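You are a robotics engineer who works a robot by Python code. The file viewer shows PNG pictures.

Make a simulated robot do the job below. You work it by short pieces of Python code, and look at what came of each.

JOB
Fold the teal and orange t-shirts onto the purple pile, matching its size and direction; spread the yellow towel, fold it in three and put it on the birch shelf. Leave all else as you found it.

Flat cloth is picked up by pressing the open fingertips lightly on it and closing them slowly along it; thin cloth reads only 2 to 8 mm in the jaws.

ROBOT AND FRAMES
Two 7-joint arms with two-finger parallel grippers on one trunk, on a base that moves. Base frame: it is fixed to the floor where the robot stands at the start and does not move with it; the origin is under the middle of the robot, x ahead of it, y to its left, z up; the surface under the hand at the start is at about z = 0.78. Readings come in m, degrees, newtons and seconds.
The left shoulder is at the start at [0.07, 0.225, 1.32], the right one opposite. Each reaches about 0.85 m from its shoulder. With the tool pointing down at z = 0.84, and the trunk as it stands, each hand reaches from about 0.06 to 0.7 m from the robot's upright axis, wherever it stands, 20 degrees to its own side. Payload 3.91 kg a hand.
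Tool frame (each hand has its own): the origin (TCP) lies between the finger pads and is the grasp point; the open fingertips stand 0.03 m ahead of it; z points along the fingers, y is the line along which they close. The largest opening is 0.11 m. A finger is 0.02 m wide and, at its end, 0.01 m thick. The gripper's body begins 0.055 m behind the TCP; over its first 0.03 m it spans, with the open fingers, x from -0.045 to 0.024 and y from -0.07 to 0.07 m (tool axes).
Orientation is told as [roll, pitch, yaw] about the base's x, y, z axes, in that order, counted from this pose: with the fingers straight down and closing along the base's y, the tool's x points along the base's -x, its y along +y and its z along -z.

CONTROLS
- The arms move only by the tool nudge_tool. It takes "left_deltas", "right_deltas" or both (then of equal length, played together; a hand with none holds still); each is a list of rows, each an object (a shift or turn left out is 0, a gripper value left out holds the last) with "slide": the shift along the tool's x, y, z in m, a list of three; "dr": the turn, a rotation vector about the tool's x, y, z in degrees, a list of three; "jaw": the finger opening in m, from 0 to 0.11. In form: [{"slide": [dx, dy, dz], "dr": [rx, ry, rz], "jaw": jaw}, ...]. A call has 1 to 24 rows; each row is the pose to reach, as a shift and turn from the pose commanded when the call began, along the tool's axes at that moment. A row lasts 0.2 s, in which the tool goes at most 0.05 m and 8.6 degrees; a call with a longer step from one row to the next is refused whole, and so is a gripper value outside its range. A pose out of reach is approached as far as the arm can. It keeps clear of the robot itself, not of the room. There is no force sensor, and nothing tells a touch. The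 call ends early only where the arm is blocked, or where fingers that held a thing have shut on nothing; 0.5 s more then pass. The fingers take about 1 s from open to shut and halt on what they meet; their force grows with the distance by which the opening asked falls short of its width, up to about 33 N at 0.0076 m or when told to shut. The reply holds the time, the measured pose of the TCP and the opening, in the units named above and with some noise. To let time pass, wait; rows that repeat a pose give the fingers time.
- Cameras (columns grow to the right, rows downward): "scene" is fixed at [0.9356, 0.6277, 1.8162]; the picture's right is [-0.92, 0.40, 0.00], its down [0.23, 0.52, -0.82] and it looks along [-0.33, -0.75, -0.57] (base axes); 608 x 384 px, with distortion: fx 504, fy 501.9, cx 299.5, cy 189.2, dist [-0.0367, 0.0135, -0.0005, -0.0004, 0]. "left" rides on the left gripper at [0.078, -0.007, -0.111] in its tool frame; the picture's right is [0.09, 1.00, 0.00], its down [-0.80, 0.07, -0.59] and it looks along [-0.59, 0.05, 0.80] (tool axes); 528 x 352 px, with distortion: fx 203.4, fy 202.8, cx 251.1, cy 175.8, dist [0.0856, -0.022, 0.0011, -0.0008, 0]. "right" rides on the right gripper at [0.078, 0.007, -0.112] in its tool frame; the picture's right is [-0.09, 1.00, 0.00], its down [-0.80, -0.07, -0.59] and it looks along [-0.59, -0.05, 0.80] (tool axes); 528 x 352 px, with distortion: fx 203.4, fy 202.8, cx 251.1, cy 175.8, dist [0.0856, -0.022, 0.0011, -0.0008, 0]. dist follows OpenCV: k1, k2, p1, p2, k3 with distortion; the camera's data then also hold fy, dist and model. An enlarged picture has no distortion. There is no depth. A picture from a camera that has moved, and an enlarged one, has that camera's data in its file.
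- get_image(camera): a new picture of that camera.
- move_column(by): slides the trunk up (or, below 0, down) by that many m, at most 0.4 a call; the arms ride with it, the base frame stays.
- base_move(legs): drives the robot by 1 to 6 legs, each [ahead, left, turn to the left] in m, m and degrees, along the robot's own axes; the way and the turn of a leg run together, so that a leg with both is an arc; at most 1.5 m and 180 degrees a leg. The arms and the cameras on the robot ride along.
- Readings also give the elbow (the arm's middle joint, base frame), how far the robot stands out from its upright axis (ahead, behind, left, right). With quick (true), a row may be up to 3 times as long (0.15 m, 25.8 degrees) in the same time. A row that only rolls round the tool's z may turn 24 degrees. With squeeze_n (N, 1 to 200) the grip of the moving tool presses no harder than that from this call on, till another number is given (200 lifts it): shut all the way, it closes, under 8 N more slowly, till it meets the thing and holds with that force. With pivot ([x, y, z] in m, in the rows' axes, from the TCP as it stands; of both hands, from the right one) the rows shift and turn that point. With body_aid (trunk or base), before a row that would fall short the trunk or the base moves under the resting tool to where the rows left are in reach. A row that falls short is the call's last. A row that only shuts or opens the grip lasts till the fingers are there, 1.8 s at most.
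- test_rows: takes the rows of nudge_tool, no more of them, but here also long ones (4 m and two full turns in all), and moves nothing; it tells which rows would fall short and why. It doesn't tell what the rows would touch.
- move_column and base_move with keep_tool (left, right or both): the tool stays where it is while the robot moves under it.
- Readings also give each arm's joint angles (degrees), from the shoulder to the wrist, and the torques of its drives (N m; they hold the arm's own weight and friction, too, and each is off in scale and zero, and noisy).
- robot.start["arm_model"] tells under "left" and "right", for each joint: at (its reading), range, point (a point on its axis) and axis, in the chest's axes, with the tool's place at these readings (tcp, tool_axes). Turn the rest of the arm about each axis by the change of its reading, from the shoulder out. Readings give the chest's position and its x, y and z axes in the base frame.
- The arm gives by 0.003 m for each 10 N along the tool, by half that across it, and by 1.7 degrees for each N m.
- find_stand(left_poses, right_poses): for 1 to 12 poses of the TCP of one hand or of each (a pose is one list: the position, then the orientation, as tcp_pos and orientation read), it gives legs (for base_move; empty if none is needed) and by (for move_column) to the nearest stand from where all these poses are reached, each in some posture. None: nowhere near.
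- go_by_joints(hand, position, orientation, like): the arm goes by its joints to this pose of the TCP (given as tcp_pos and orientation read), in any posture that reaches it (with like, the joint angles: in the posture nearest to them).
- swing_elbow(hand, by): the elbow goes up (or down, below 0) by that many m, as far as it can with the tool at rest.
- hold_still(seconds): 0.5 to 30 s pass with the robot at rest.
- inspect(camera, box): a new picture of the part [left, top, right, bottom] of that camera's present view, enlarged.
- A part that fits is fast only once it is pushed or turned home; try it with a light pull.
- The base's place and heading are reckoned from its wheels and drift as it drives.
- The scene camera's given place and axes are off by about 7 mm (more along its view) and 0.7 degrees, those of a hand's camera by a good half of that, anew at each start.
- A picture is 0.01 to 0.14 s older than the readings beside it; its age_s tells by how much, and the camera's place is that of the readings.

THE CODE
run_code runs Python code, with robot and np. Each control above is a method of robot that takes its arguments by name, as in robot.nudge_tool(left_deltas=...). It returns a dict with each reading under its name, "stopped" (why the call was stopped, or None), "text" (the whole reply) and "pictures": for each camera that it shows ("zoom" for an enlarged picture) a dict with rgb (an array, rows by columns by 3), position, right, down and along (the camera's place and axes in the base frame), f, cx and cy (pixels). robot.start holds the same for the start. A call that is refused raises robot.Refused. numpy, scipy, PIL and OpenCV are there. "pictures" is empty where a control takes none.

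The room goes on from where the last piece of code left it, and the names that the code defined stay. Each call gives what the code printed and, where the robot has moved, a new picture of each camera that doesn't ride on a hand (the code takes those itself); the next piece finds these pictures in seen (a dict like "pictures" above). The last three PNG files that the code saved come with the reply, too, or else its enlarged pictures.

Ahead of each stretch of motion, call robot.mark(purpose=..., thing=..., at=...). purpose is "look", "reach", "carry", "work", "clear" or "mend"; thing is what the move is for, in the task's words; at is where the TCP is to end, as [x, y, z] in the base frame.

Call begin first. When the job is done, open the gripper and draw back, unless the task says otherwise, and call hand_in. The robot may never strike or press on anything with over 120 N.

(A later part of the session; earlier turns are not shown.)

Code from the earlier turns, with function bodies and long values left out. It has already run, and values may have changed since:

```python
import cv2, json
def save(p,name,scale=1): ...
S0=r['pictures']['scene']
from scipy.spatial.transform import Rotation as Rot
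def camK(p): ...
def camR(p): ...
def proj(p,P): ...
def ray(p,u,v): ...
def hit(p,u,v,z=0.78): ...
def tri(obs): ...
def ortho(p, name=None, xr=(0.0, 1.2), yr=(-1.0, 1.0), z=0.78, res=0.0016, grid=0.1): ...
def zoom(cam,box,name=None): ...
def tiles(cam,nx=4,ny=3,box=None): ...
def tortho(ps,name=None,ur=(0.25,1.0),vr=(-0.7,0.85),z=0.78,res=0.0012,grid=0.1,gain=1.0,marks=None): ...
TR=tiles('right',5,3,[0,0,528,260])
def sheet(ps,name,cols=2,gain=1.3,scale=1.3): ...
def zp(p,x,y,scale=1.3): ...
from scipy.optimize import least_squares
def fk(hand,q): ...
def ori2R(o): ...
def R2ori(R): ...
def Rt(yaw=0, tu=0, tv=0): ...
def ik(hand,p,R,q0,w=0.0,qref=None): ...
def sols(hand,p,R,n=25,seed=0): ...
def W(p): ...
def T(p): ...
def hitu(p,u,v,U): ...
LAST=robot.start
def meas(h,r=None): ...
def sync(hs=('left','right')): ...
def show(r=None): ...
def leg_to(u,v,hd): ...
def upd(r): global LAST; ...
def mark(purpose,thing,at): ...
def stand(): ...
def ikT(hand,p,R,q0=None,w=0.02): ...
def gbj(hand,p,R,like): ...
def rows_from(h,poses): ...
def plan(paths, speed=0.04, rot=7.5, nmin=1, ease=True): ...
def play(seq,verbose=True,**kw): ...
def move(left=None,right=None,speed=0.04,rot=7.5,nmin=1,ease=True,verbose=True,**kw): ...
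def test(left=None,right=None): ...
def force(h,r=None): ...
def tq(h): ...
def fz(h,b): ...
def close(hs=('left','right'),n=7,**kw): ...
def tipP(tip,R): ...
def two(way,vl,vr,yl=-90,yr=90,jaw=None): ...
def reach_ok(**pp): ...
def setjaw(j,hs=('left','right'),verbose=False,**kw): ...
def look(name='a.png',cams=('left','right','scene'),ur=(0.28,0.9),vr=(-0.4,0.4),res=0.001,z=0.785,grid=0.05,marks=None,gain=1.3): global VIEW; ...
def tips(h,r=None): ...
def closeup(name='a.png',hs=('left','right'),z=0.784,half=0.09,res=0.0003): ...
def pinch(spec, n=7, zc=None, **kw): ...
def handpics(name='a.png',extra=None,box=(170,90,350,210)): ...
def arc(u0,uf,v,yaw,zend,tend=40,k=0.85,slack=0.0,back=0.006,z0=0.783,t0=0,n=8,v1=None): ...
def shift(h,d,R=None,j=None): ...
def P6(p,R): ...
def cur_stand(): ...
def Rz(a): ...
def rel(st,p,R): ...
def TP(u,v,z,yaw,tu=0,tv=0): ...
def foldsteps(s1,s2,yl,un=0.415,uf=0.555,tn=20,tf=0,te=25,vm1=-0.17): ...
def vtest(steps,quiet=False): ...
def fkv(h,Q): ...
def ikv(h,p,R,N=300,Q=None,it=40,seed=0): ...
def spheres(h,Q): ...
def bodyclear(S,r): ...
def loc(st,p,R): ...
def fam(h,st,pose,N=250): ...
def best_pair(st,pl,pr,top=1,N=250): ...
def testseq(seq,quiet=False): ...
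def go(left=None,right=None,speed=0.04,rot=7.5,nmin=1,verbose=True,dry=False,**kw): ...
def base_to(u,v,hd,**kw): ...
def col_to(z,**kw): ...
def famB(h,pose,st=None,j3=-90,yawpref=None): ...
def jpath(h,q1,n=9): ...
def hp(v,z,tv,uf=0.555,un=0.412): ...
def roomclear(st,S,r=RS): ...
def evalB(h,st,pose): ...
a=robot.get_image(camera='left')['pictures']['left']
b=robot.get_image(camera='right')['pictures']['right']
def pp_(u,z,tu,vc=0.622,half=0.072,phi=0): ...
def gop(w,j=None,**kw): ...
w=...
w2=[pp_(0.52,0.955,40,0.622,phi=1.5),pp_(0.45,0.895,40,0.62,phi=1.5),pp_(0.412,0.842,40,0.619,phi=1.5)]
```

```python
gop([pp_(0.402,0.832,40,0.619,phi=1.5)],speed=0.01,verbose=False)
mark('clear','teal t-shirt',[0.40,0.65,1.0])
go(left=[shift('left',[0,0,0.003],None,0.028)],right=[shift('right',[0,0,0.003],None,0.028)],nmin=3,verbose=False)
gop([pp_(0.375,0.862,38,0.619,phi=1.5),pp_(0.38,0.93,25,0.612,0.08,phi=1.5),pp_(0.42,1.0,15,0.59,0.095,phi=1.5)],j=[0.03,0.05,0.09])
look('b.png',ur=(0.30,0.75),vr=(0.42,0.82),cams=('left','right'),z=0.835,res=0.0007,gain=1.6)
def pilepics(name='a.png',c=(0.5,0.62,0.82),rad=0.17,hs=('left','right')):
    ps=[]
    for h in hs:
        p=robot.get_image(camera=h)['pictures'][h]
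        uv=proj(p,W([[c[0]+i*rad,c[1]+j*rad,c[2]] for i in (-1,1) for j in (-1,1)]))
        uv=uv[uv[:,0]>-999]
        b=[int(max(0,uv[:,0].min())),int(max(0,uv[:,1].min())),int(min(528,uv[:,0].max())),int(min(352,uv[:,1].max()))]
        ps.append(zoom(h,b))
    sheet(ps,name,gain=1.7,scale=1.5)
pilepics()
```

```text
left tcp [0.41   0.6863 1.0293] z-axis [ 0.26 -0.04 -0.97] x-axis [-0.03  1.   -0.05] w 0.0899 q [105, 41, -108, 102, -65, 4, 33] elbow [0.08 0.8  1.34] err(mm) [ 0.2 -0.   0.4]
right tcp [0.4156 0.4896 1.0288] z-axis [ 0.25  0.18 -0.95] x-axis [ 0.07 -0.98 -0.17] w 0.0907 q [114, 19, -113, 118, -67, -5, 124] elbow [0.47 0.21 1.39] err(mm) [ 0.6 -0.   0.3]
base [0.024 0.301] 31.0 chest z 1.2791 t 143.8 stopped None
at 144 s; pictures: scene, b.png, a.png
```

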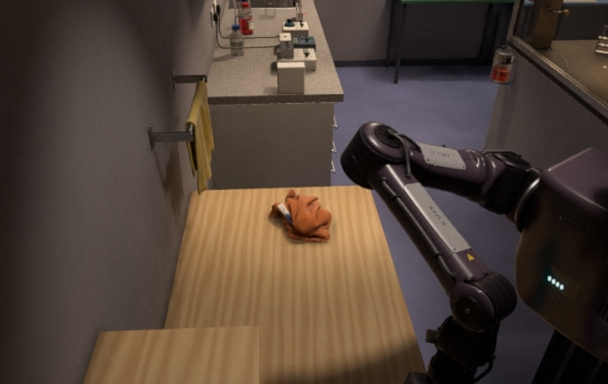

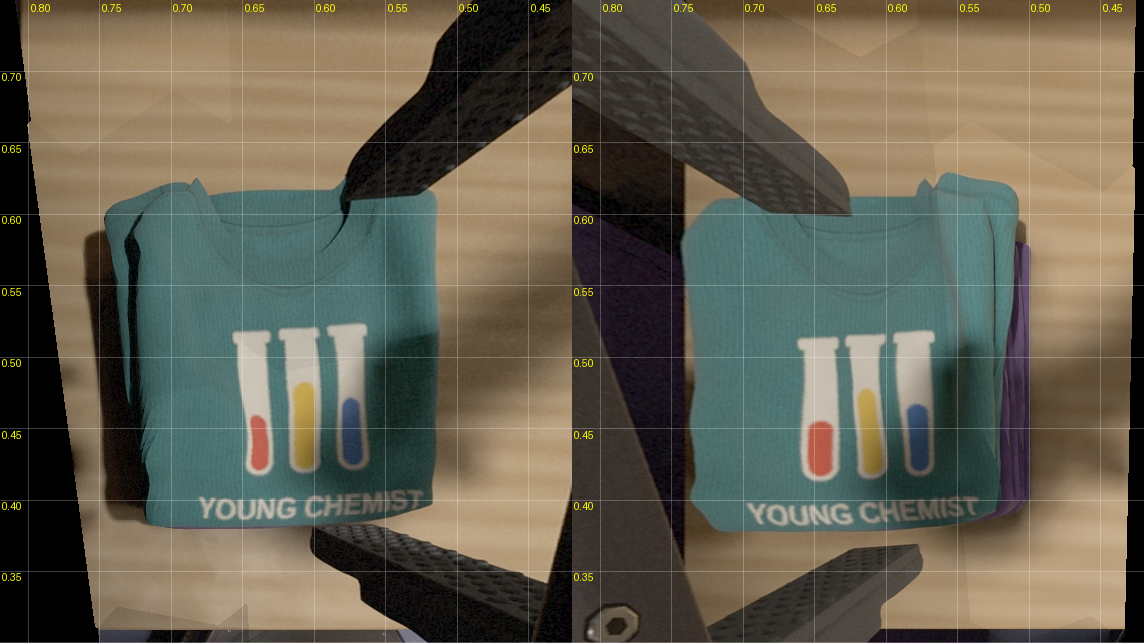

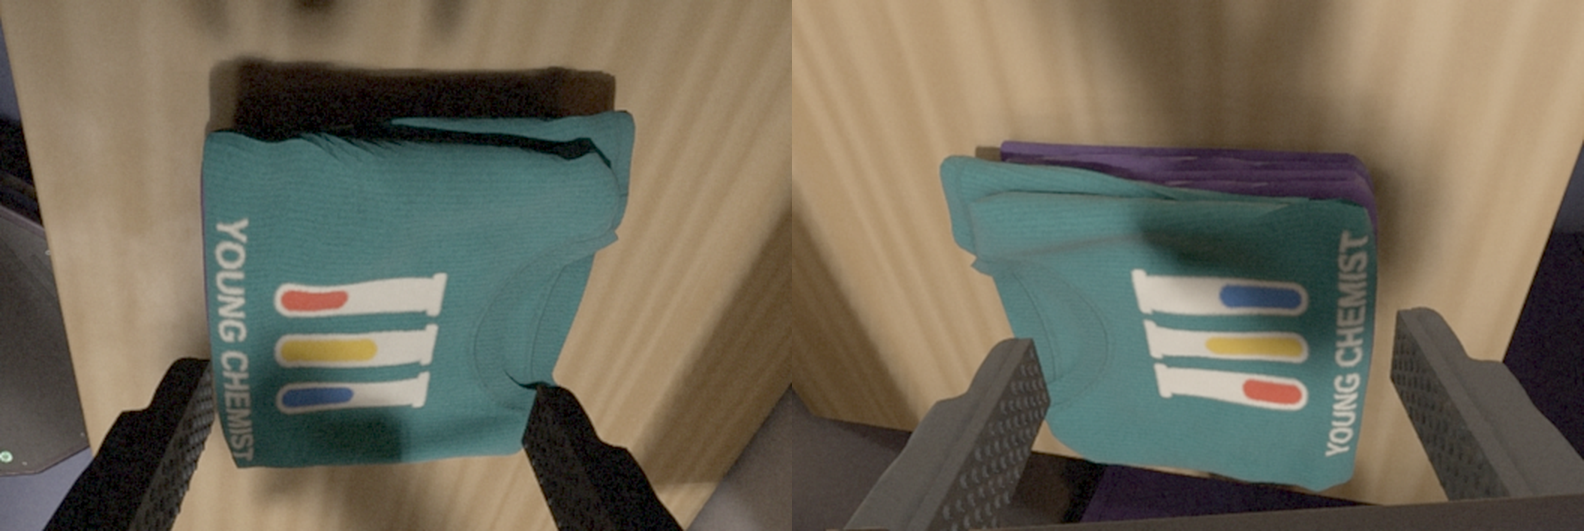

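```python
mark('reach','orange t-shirt',[0.55,-0.48,0.9])
base_to(0.02,-0.25,0); show()
def objpics(c,rad,name='a.png',cams=('left','right','scene'),scale=1.5,gain=1.4):
    global OP
    OP={}
    for h in cams:
        p=robot.get_image(camera=h)['pictures'][h]; H,Wd=p['rgb'].shape[:2]
        uv=proj(p,W([[c[0]+i*rad,c[1]+j*rad,c[2]+k*rad*0.3] for i in (-1,1) for j in (-1,1) for k in (-1,1)]))
        uv=uv[uv[:,0]>-999]
        if len(uv)<2: continue
        b=[int(max(0,uv[:,0].min())),int(max(0,uv[:,1].min())),int(min(Wd,uv[:,0].max())),int(min(H,uv[:,1].max()))]
        if b[2]-b[0]<10 or b[3]-b[1]<10: continue
        OP[h]=zoom(h,b)
    sheet(list(OP.values()),name,gain=gain,scale=scale)
objpics((0.56,-0.41,0.81),0.13)
```

```text
left tcp [ 0.5505 -0.1203  1.0295] z-axis [ 0.2  -0.17 -0.97] x-axis [ 0.48  0.87 -0.05] w 0.0899 q [105, 41, -108, 102, -65, 4, 33] elbow [0.32 0.15 1.34] err(mm) [0. 0. 0.]
right tcp [ 0.4546 -0.2927  1.0283] z-axis [ 0.31  0.03 -0.95] x-axis [-0.44 -0.88 -0.17] w 0.0907 q [114, 20, -113, 118, -67, -5, 124] elbow [ 0.36 -0.57  1.39] err(mm) [0. 0. 0.]
base [ 0.021 -0.258] 0.0 chest z 1.2791 t 147.6 stopped None
at 148 s; pictures: scene, a.png
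```

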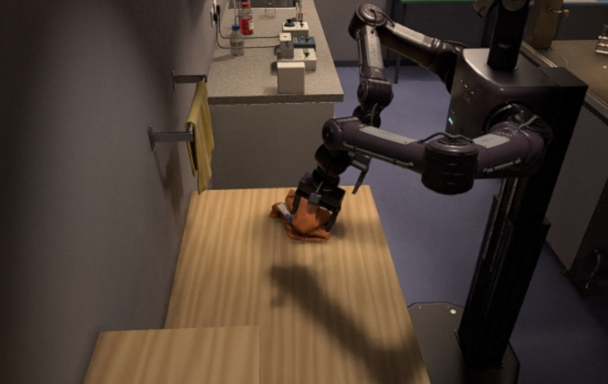

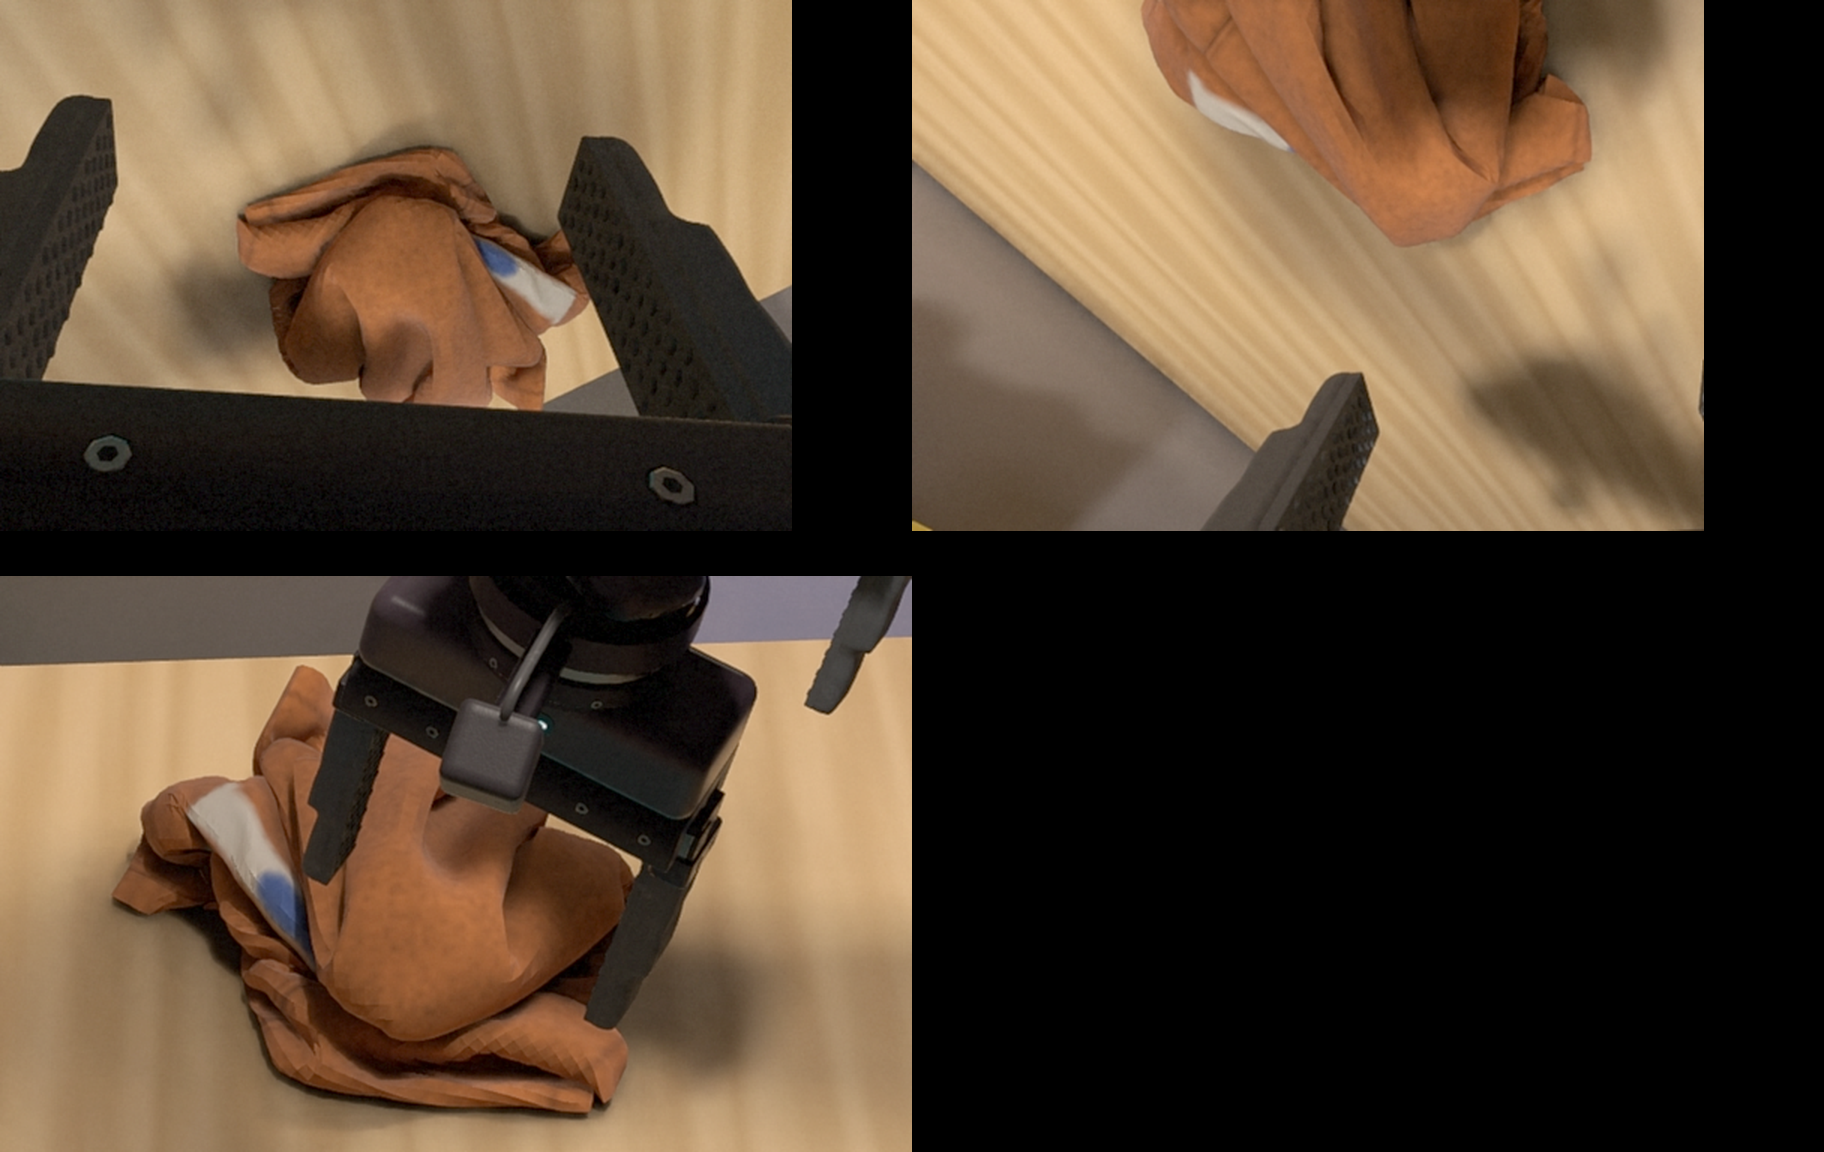

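```python
go(right=[TP(0.55,-0.47,0.97,35,0,0)+(0.08,)],left=[TP(0.50,-0.10,0.99,-75,10,-10)])
TO=tiles('right',4,3,[100,0,430,215])
tortho(TO,'a.png',ur=(0.42,0.72),vr=(-0.60,-0.26),res=0.0003,z=0.82,grid=0.05,gain=1.2)
tortho(TR,'b.png',ur=(0.42,0.72),vr=(-0.60,-0.26),res=0.0003,z=0.82,grid=0.05,gain=1.2)
objpics((0.56,-0.41,0.81),0.13,'c.png',cams=('left','scene'))
```

```text
left tcp [ 0.495  -0.095   1.0194] z-axis [ 0.18 -0.17 -0.97] x-axis [-0.25  0.94 -0.21] w 0.0899 q [100, 51, -103, 114, -70, -1, 78] elbow [0.29 0.19 1.31] err(mm) [ 0.2 -0.1  0.3]
right tcp [ 0.55   -0.4692  1.0001] z-axis [-0.  0. -1.] x-axis [-0.82 -0.57 -0.  ] w 0.0807 q [109, 36, -121, 91, -70, 15, 108] elbow [ 0.33 -0.65  1.35] err(mm) [0.  0.8 0.1]
base [ 0.021 -0.258] 0.0 chest z 1.2792 t 149.9 stopped None
at 150 s; pictures: scene, a.png, b.png, c.png
```

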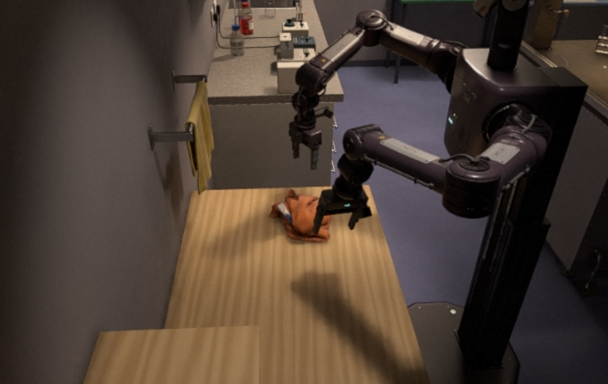

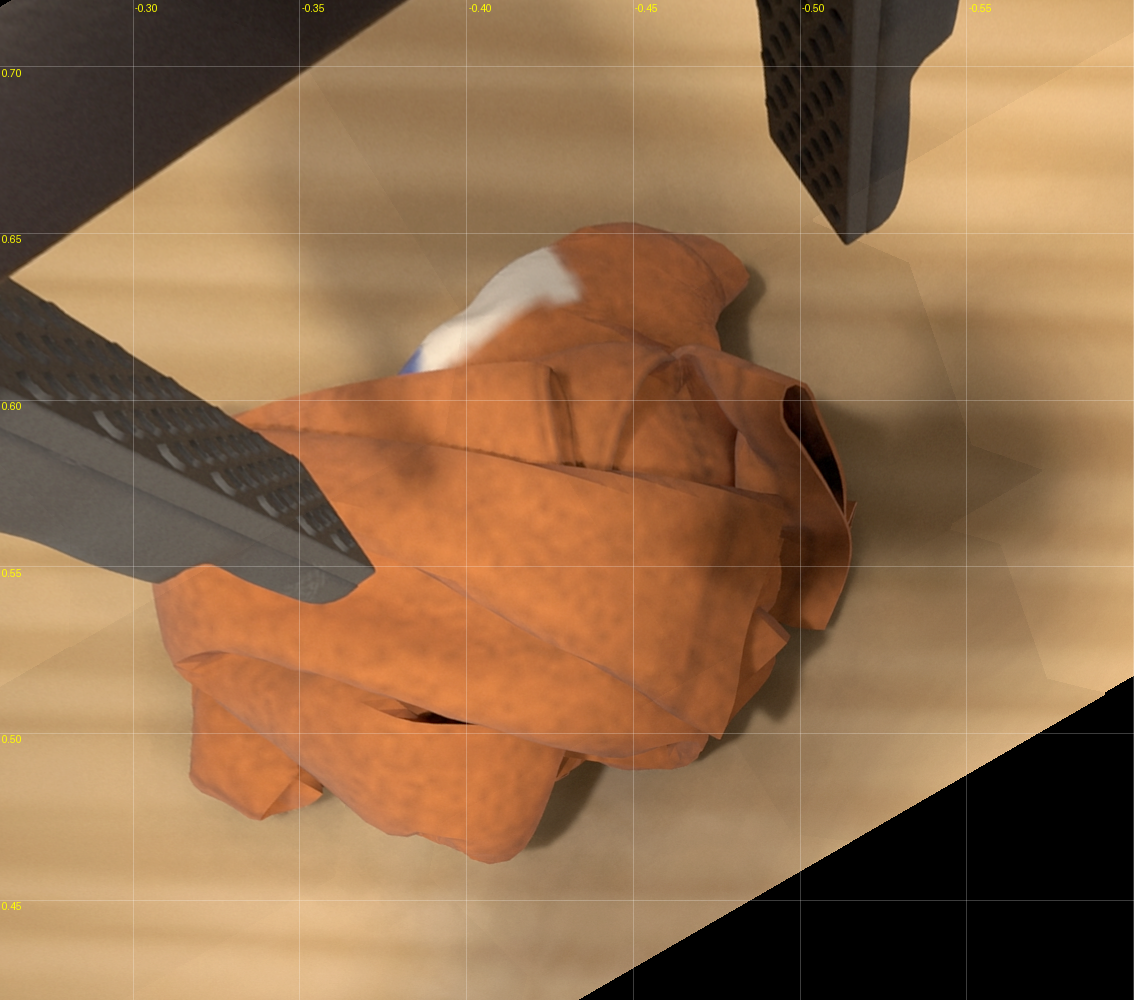

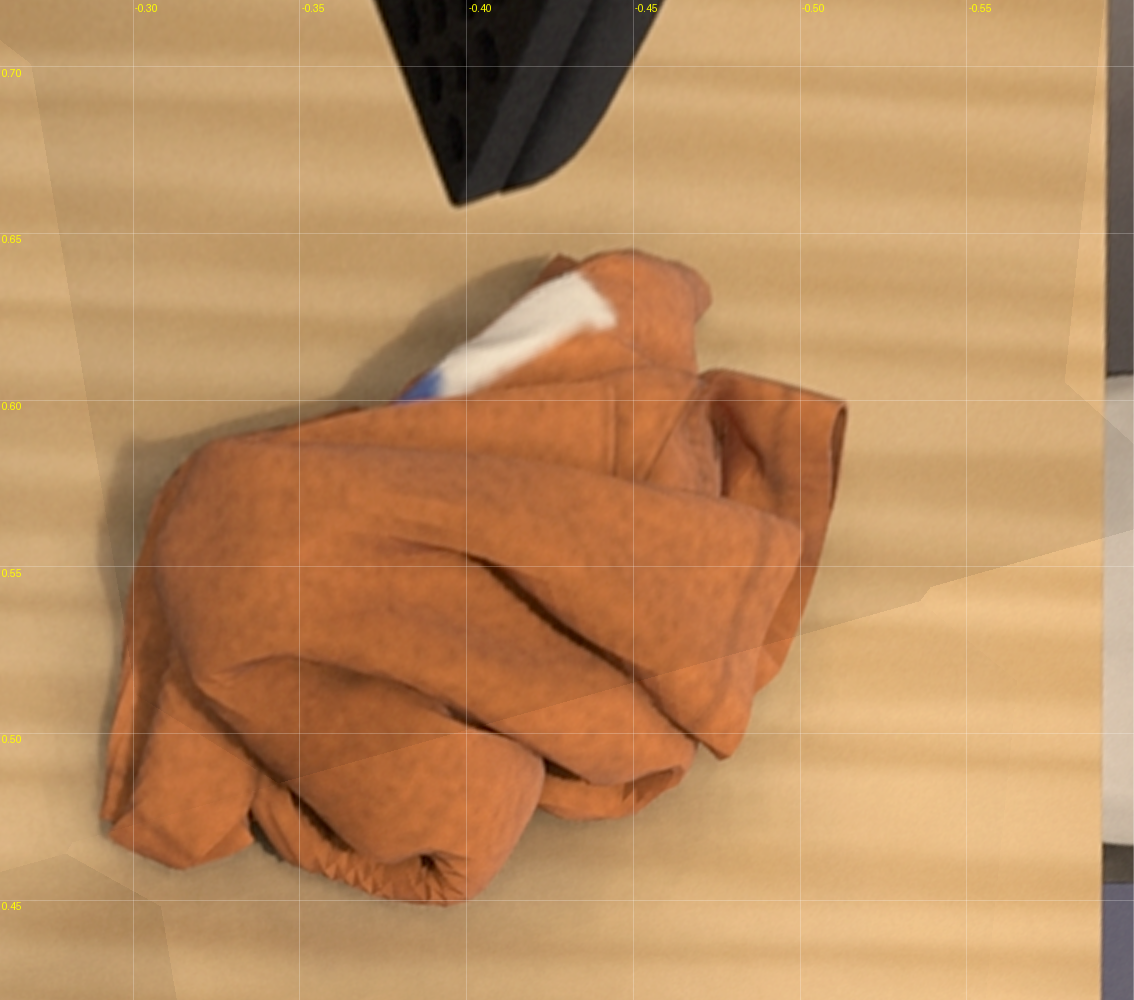

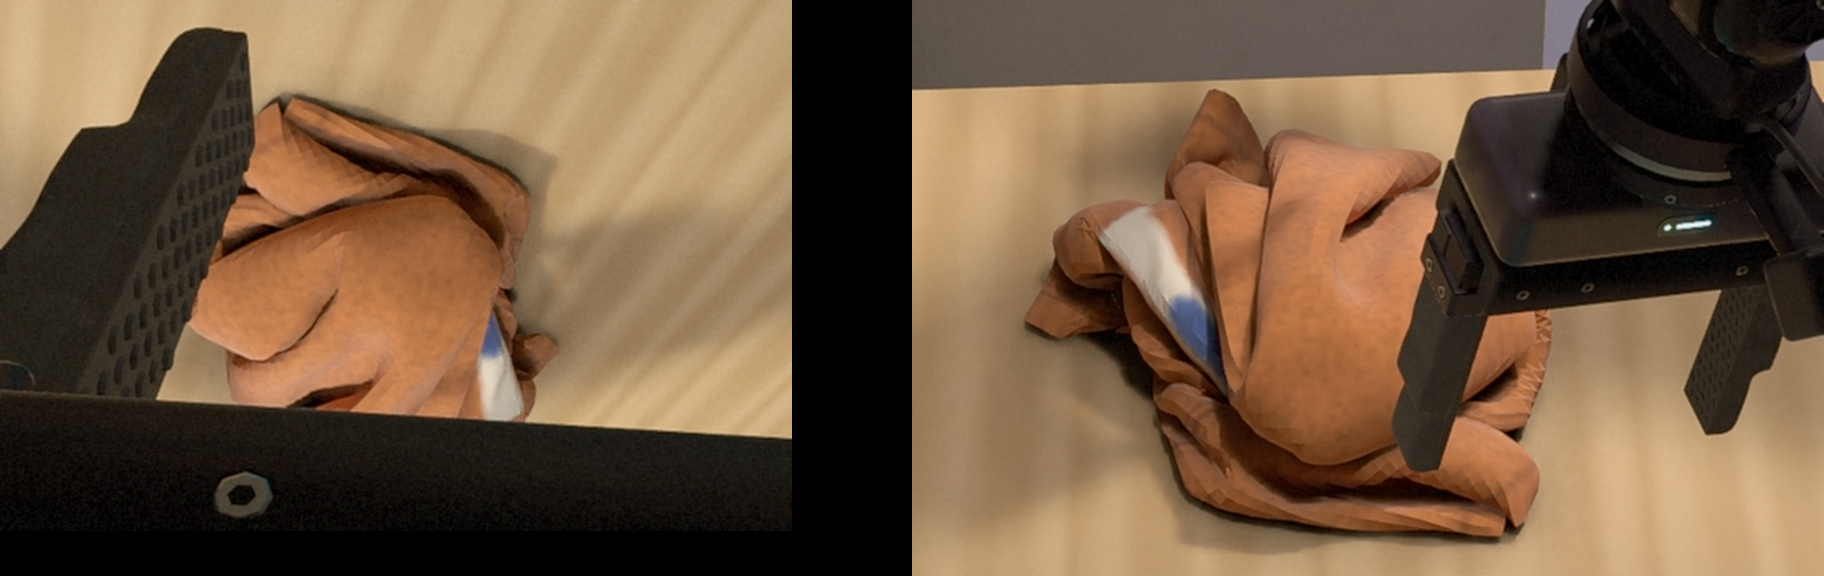

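```python
def o2px(ps,u,v,z):
    # point seen at (u,v) of an ortho view at height z -> (picture,u,v)
    best=None
    for p in ps:
        a=proj(p,W([u,v,z]))[0]; H,Wd=p['rgb'].shape[:2]; m=min(a[0],Wd-a[0],a[1],H-a[1])
        if best is None or m>best[0]: best=(m,p,a[0],a[1])
    return best[1:]
def triT(obs):
    X,e=tri(obs); return np.round(T(X),4),np.round(e,4)
sc=OP['scene']
print('corner',triT([o2px(TO,0.498,-0.476,0.82),(sc,(1440-912)/1.5,163/1.5)]), triT([o2px(TO,0.498,-0.476,0.82),o2px(TR,0.493,-0.478,0.82)]))
print('hem fold',triT([o2px(TO,0.568,-0.495,0.82),(sc,(1280-912)/1.5,131/1.5)]), triT([o2px(TO,0.568,-0.495,0.82),o2px(TR,0.562,-0.50,0.82)]))
print('cuff',triT([o2px(TO,0.605,-0.50,0.82),(sc,(1215-912)/1.5,90/1.5)]))
# scene camera offset against the table corners
s=robot.get_image(camera='scene')['pictures']['scene']
a=zoom('scene',[180,178,200,198]); b=zoom('scene',[360,175,380,195])
c=zoom('scene',[295,180,340,215])
Rr=robot.get_image(camera='right')['pictures']['right']; uv=proj(Rr,W([0.51,-0.47,0.83]))[0]; print(uv)
d=zoom('right',[int(uv[0]-45),int(max(0,uv[1]-30)),int(uv[0]+45),int(uv[1]+30)])
sheet([c,d],'a.png',scale=1.6)
tortho(tiles('right',4,3,[0,0,528,215]),'b.png',ur=(0.25,1.0),vr=(-0.7,0.1),res=0.001,z=0.78,grid=0.05,gain=1.2)
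```

```text
corner (array([ 0.5081, -0.4766,  0.8143]), array([0.0099, 0.0099])) (array([ 0.4957, -0.4772,  0.8192]), array([0.0026, 0.0026]))
hem fold (array([ 0.5761, -0.4965,  0.8169]), array([0.0072, 0.0072])) (array([ 0.5623, -0.4962,  0.8278]), array([0.0034, 0.0034]))
cuff (array([ 0.6045, -0.5019,  0.8347]), array([0.0055, 0.0055]))
[266.33798303  66.85072076]
at 150 s; pictures: a.png, b.png
```

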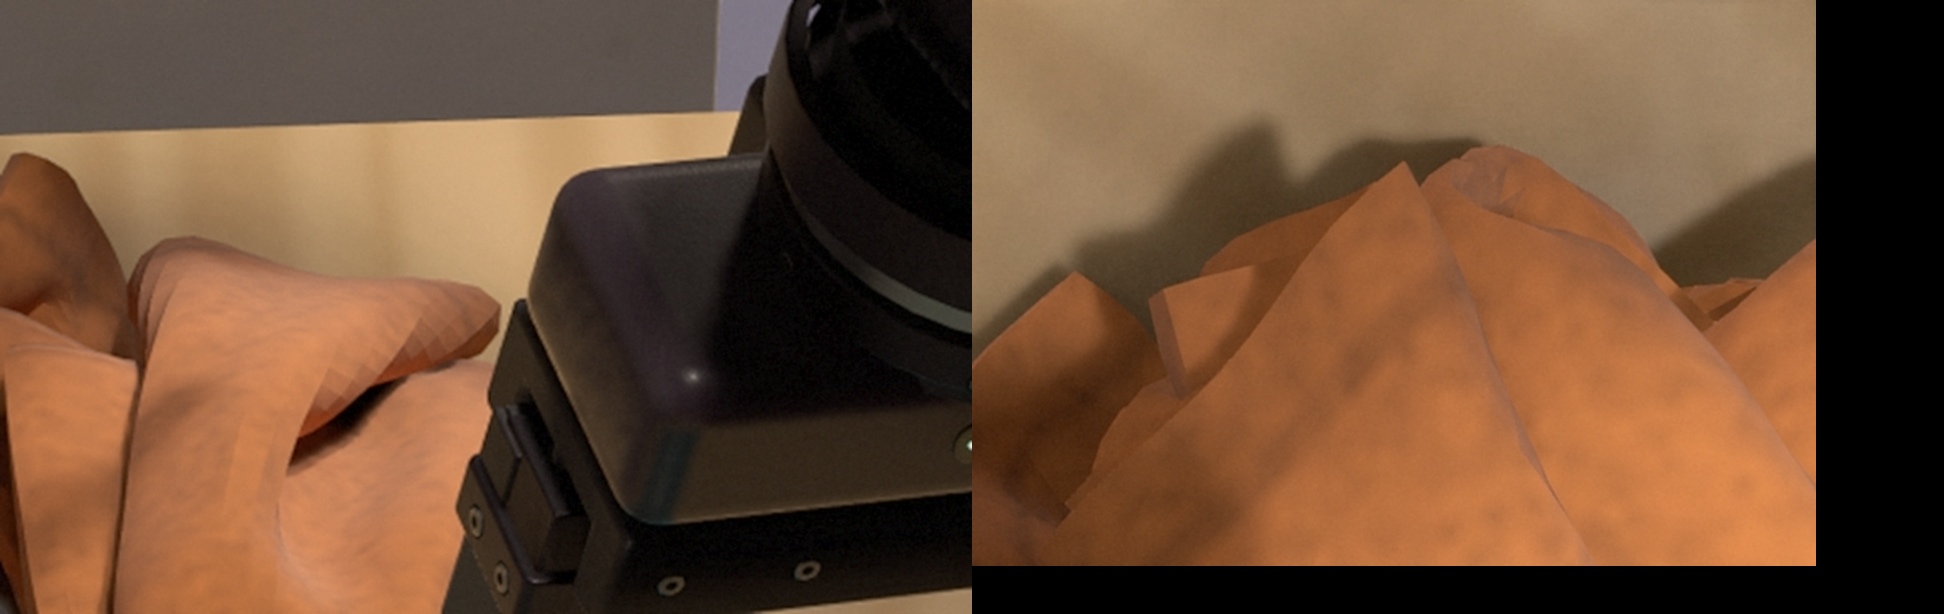

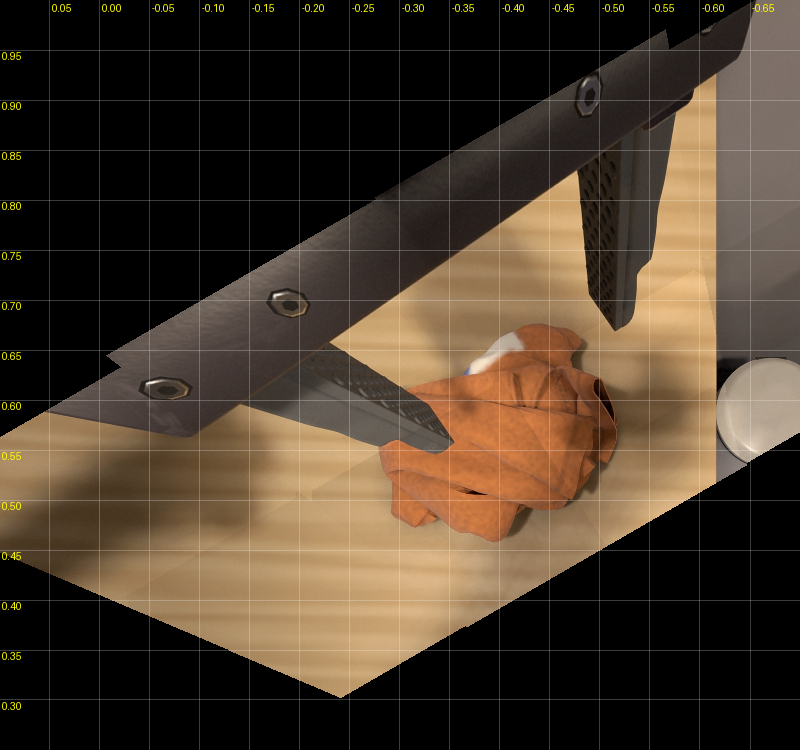

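```python
sheet([a,b],'a.png',scale=1.0)
def fingertip_centres(h):
    p,R=meas(h); w=LAST[h+'_width']/2
    return [p+R@np.array([0,sy*(w+0.004),0.03]) for sy in (-1,1)]
def overlay(p,pts,col=(0,255,0)):
    im=p['rgb'].copy()
    for q in proj(p,W(pts)): cv2.circle(im,(int(round(q[0])),int(round(q[1]))),3,col,1)
    return dict(p,rgb=im)
zz=zoom('scene',[280,130,380,250])
sheet([overlay(zz,fingertip_centres('left')+fingertip_centres('right'))],'b.png',scale=1.6,gain=2,cols=1)
print(zz['rgb'].shape,a['rgb'].shape)
```

```text
(384, 608, 3) (384, 608, 3)
at 150 s; pictures: a.png, b.png
```

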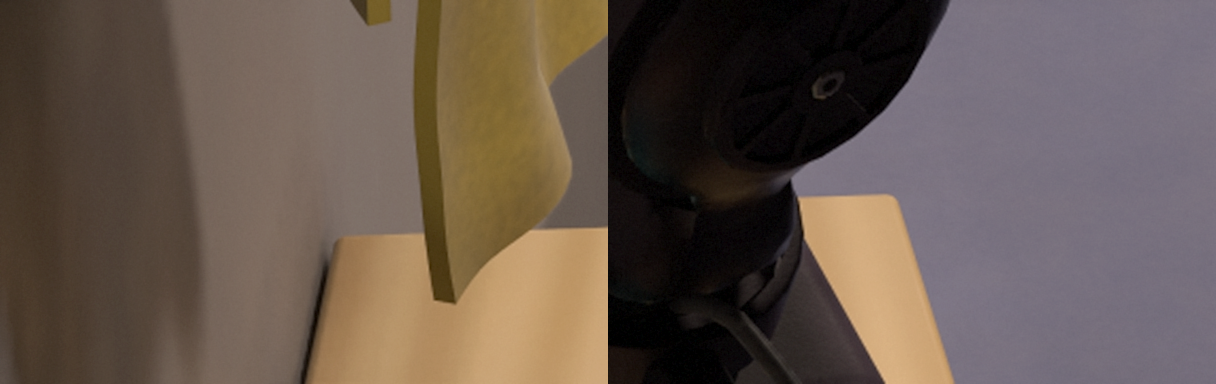

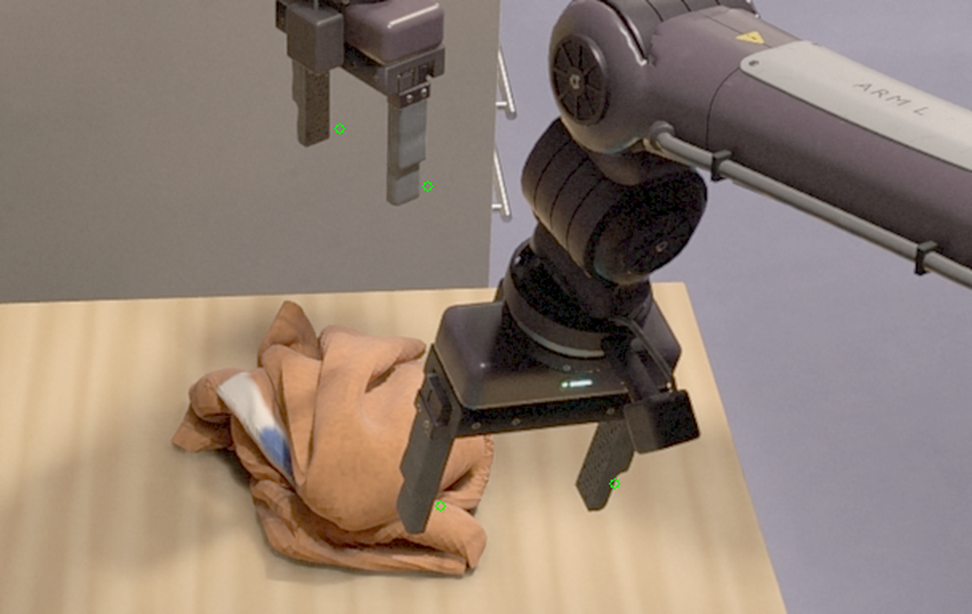

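```python
ft=fingertip_centres('right')+fingertip_centres('left')
pr_=proj(zz,W(ft))*1.6; print(np.round(pr_))
act=[(314,142),(403,202),(415,530),(593,507)]; prd=[(340,128),(428,186),(440,506),(614,483)]
obs=[]
for A,B in zip(act,prd):
    i=np.argmin(np.linalg.norm(pr_-np.array(B),axis=1)); obs.append((zz,A[0]/1.6,A[1]/1.6,ft[i]))
obs+=[(a,338,238,[0.950,-0.615,0.78]),(b,893-608,195,[0.300,-0.615,0.78]),(S0,447/2,543/2,[0.808,-0.173,0.783]),(S0,694/2,534/2,[0.44,-0.173,0.783])]
def corr(p,x):
    R=Rot.from_rotvec(x[:3]).as_matrix(); q=dict(p)
    for k in ('right','down','along'): q[k]=R@np.array(p[k])
    q['position']=np.array(p['position'])+x[3:]; return q
def res_(x):
    out=[]
    for p,u,v,P in obs:
        q=corr(p,x); out+=list(np.cross(W(P)-q['position'],ray(q,u,v))/0.003)
    return np.r_[out,x[:3]/0.012,x[3:]/0.008]
SC=least_squares(res_,np.zeros(6)).x; print(np.degrees(SC[:3]),SC[3:],np.round(res_(SC)[:-6].reshape(-1,3)*3,1).tolist())
def fix(p,cam): return corr(p,SC) if cam=='scene' else p
def zoom(cam,box,name=None):
    p=fix(robot.inspect(camera=cam,box=[int(x) for x in box])['pictures']['zoom'],cam)
    if name: save(p,name)
    return p
def pic(cam): return fix(robot.get_image(camera=cam)['pictures'][cam],cam)
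cc=corr(c,SC)
print('corner',triT([(d,(1403-972)/1.6,161/1.6),(cc,499/1.6,308/1.6)]))
print('under tip',triT([(d,(1495-972)/1.6,146/1.6),o2px(TR,0.488,-0.464,0.82)]))
```

```text
[[339. 128.]
 [426. 185.]
 [614. 484.]
 [440. 506.]]
[-0.11161218  0.34368072 -0.41941382] [-0.00050952  0.00102919  0.00539251] [[-1.7, 0.5, 0.5], [-0.0, 0.2, -0.3], [2.9, -1.6, 0.1], [3.1, -0.1, -1.9], [2.6, -0.7, 0.4], [0.2, -0.2, 0.1], [-3.2, 1.5, -0.8], [-3.5, 0.2, 1.8]]
corner (array([ 0.5   , -0.4771,  0.828 ]), array([0.0021, 0.0021]))
under tip (array([ 0.4906, -0.466 ,  0.8136]), array([0.0007, 0.0007]))
at 150 s; pictures: none, as the robot has not moved
```

```python
mark('reach','orange t-shirt',[0.511,-0.472,0.849])
go(right=[TP(0.515,-0.472,0.88,24,0,0)+(0.04,),TP(0.511,-0.472,0.845,22.5,0,0)+(0.038,)])
d2=zoom('right',[190,90,330,200]); c2=zoom('scene',[295,180,340,215])
closeup('b.png',hs=('right',),z=0.828,half=0.05,res=0.00015)
sheet([d2,c2],'a.png',scale=1.5,gain=1.5)
```

```text
left tcp [ 0.4951 -0.095   1.0194] z-axis [ 0.17 -0.17 -0.97] x-axis [-0.25  0.94 -0.21] w 0.0899 q [101, 51, -104, 114, -69, 0, 79] elbow [0.29 0.19 1.32] err(mm) [ 0.3 -0.2  0.3]
right tcp [ 0.5109 -0.4705  0.8753] z-axis [-0. -0. -1.] x-axis [-0.92 -0.38  0.  ] w 0.0392 q [95, 37, -125, 92, -58, 3, 122] elbow [ 0.34 -0.65  1.29] err(mm) [-0.1  1.5  0.3]
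base [ 0.021 -0.258] 0.0 chest z 1.2793 t 151.3 stopped None
at 151 s; pictures: scene, b.png, a.png
```

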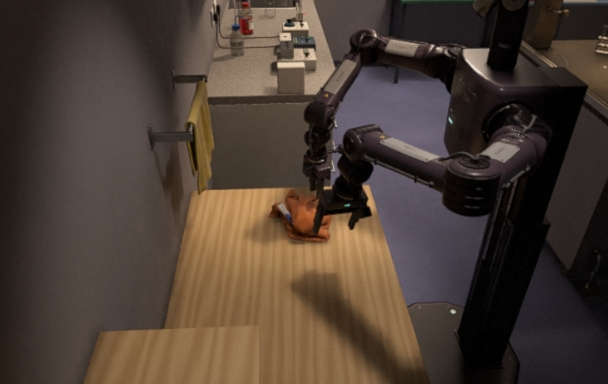

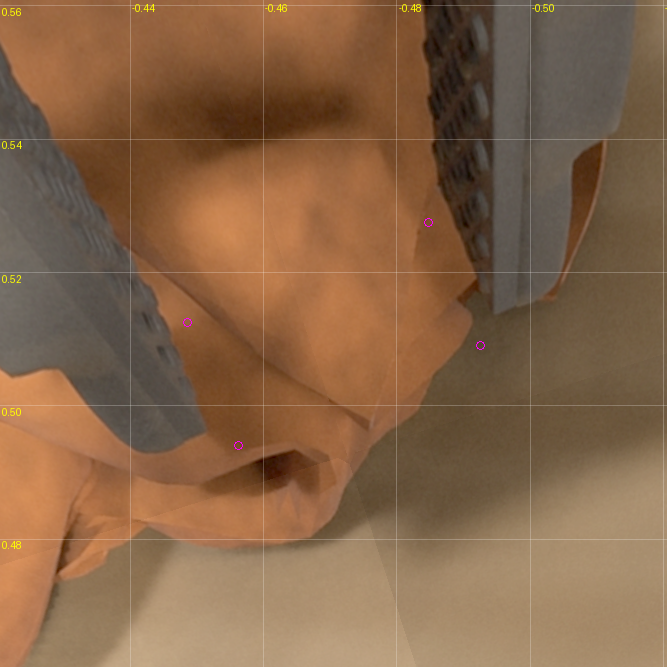

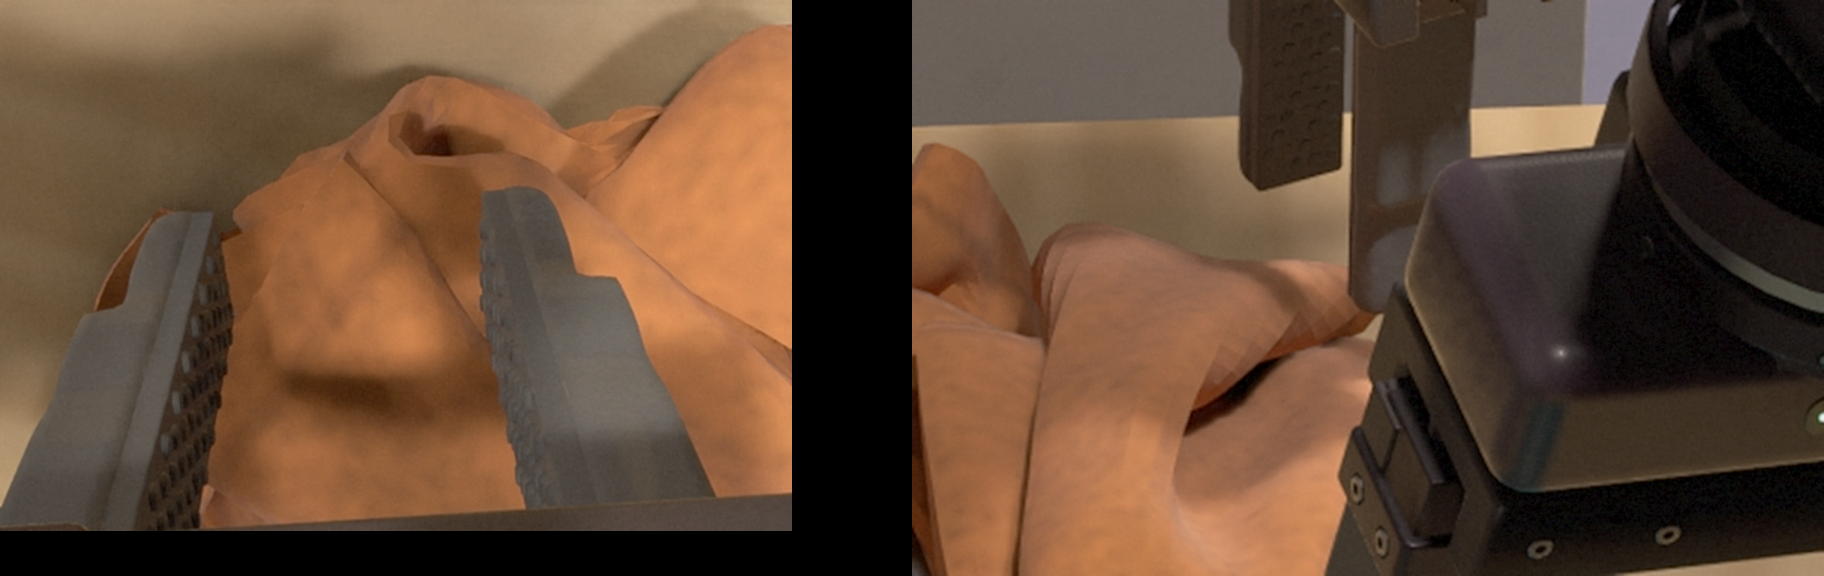

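```python
go(right=[TP(0.514,-0.470,0.8175,22.5,0,0)],speed=0.012,verbose=False)
pinch({'right':None},n=6)
d2=zoom('right',[190,90,330,200]); c2=zoom('scene',[295,180,340,215])
sheet([d2,c2],'a.png',scale=1.5,gain=1.5)
```

```text
left tcp [ 0.4949 -0.095   1.0194] z-axis [ 0.17 -0.17 -0.97] x-axis [-0.25  0.94 -0.21] w 0.0899 q [101, 51, -104, 114, -69, 0, 79] elbow [0.29 0.19 1.32] err(mm) [ 0.1 -0.1  0.3]
right tcp [ 0.5136 -0.468   0.8479] z-axis [-0. -0. -1.] x-axis [-0.92 -0.38  0.  ] w 0.0037 q [91, 35, -125, 88, -56, 2, 121] elbow [ 0.35 -0.64  1.27] err(mm) [-0.4  2.   0.4]
base [ 0.021 -0.258] 0.0 chest z 1.2793 t 156.3 stopped None
at 156 s; pictures: scene, a.png
```

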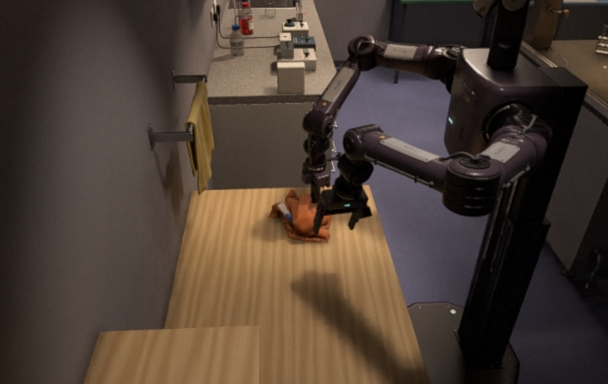

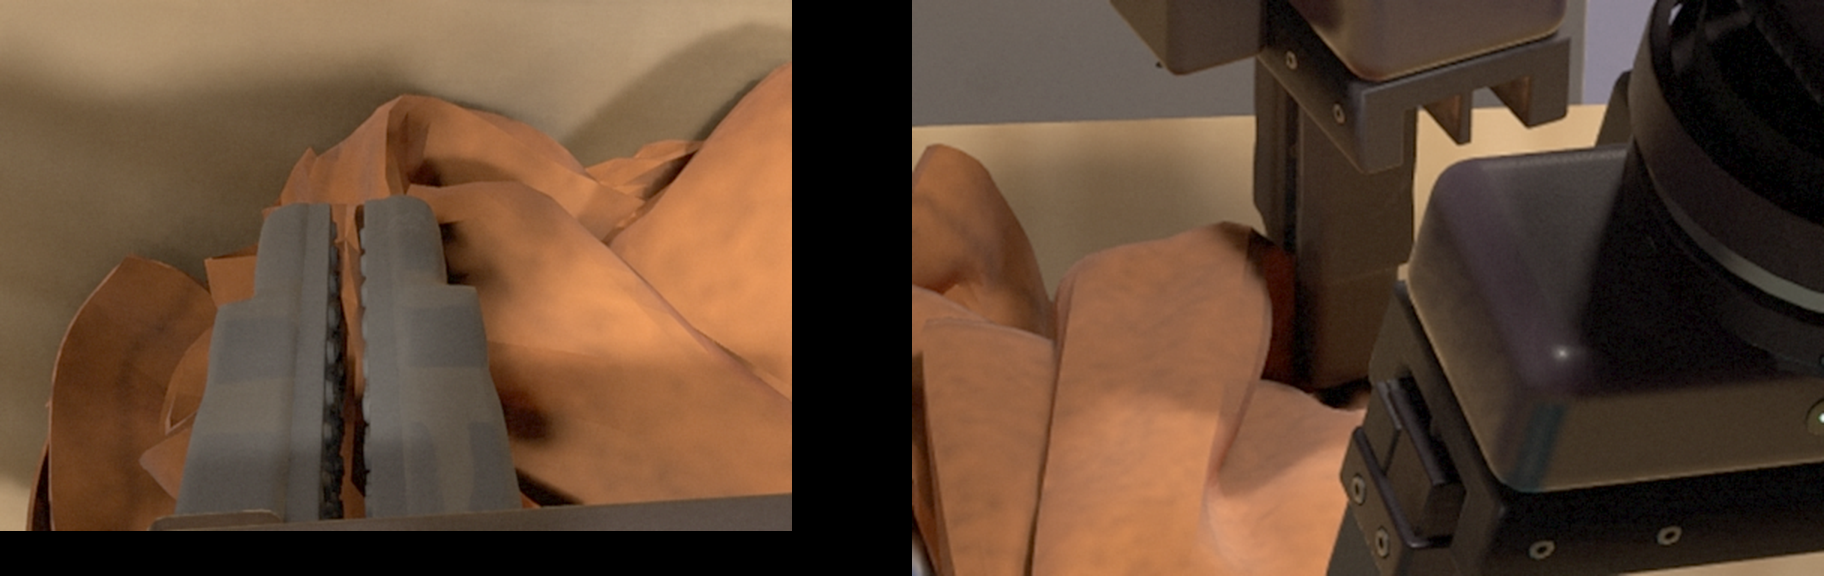

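```python
mark('work','orange t-shirt',[0.55,-0.37,1.47])
go(right=[TP(0.52,-0.45,0.92,25,0,0),TP(0.54,-0.40,1.12,35,5,0),TP(0.55,-0.37,1.32,45,15,5)],
   left=[TP(0.47,-0.06,0.99,-75,12,-20),TP(0.45,-0.04,0.98,-75,15,-33),TP(0.43,-0.04,0.97,-75,20,-45)],speed=0.038)
col_to(1.40); show()
def hang(name='a.png',sbox=(200,20,440,270),lbox=(90,0,440,230)):
    global HS,HL,HR
    HS=zoom('scene',sbox); HL=zoom('left',lbox); HR=pic('right')
    sheet([HS,HL,HR],name,scale=1.5,gain=1.4)
hang()
```

```text
left tcp [ 0.4192 -0.0197  0.9893] z-axis [ 0.34 -0.66 -0.66] x-axis [-0.24  0.62 -0.75] w 0.0899 q [88, 96, -112, 126, -30, 15, 52] elbow [0.08 0.27 1.27] err(mm) [-0.5  0.4 -0.6]
right tcp [ 0.5412 -0.3718  1.35  ] z-axis [ 0.25  0.08 -0.96] x-axis [-0.69 -0.69 -0.24] w 0.0033 q [154, 19, -125, 84, -75, 49, 105] elbow [ 0.23 -0.57  1.53] err(mm) [-1.1  0.7  1.1]
base [ 0.021 -0.258] 0.0 chest z 1.2792 t 160.5 stopped None
left tcp [ 0.4198 -0.0192  1.1096] z-axis [ 0.34 -0.67 -0.66] x-axis [-0.24  0.62 -0.75] w 0.0899 q [88, 96, -112, 126, -30, 15, 52] elbow [0.08 0.27 1.39] err(mm) [0. 0. 0.]
right tcp [ 0.5422 -0.3713  1.4697] z-axis [ 0.25  0.08 -0.96] x-axis [-0.69 -0.69 -0.24] w 0.0033 q [154, 19, -126, 85, -75, 50, 105] elbow [ 0.23 -0.57  1.66] err(mm) [0. 0. 0.]
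base [ 0.021 -0.258] 0.0 chest z 1.3997 t 162.6 stopped None
at 163 s; pictures: scene, a.png
```

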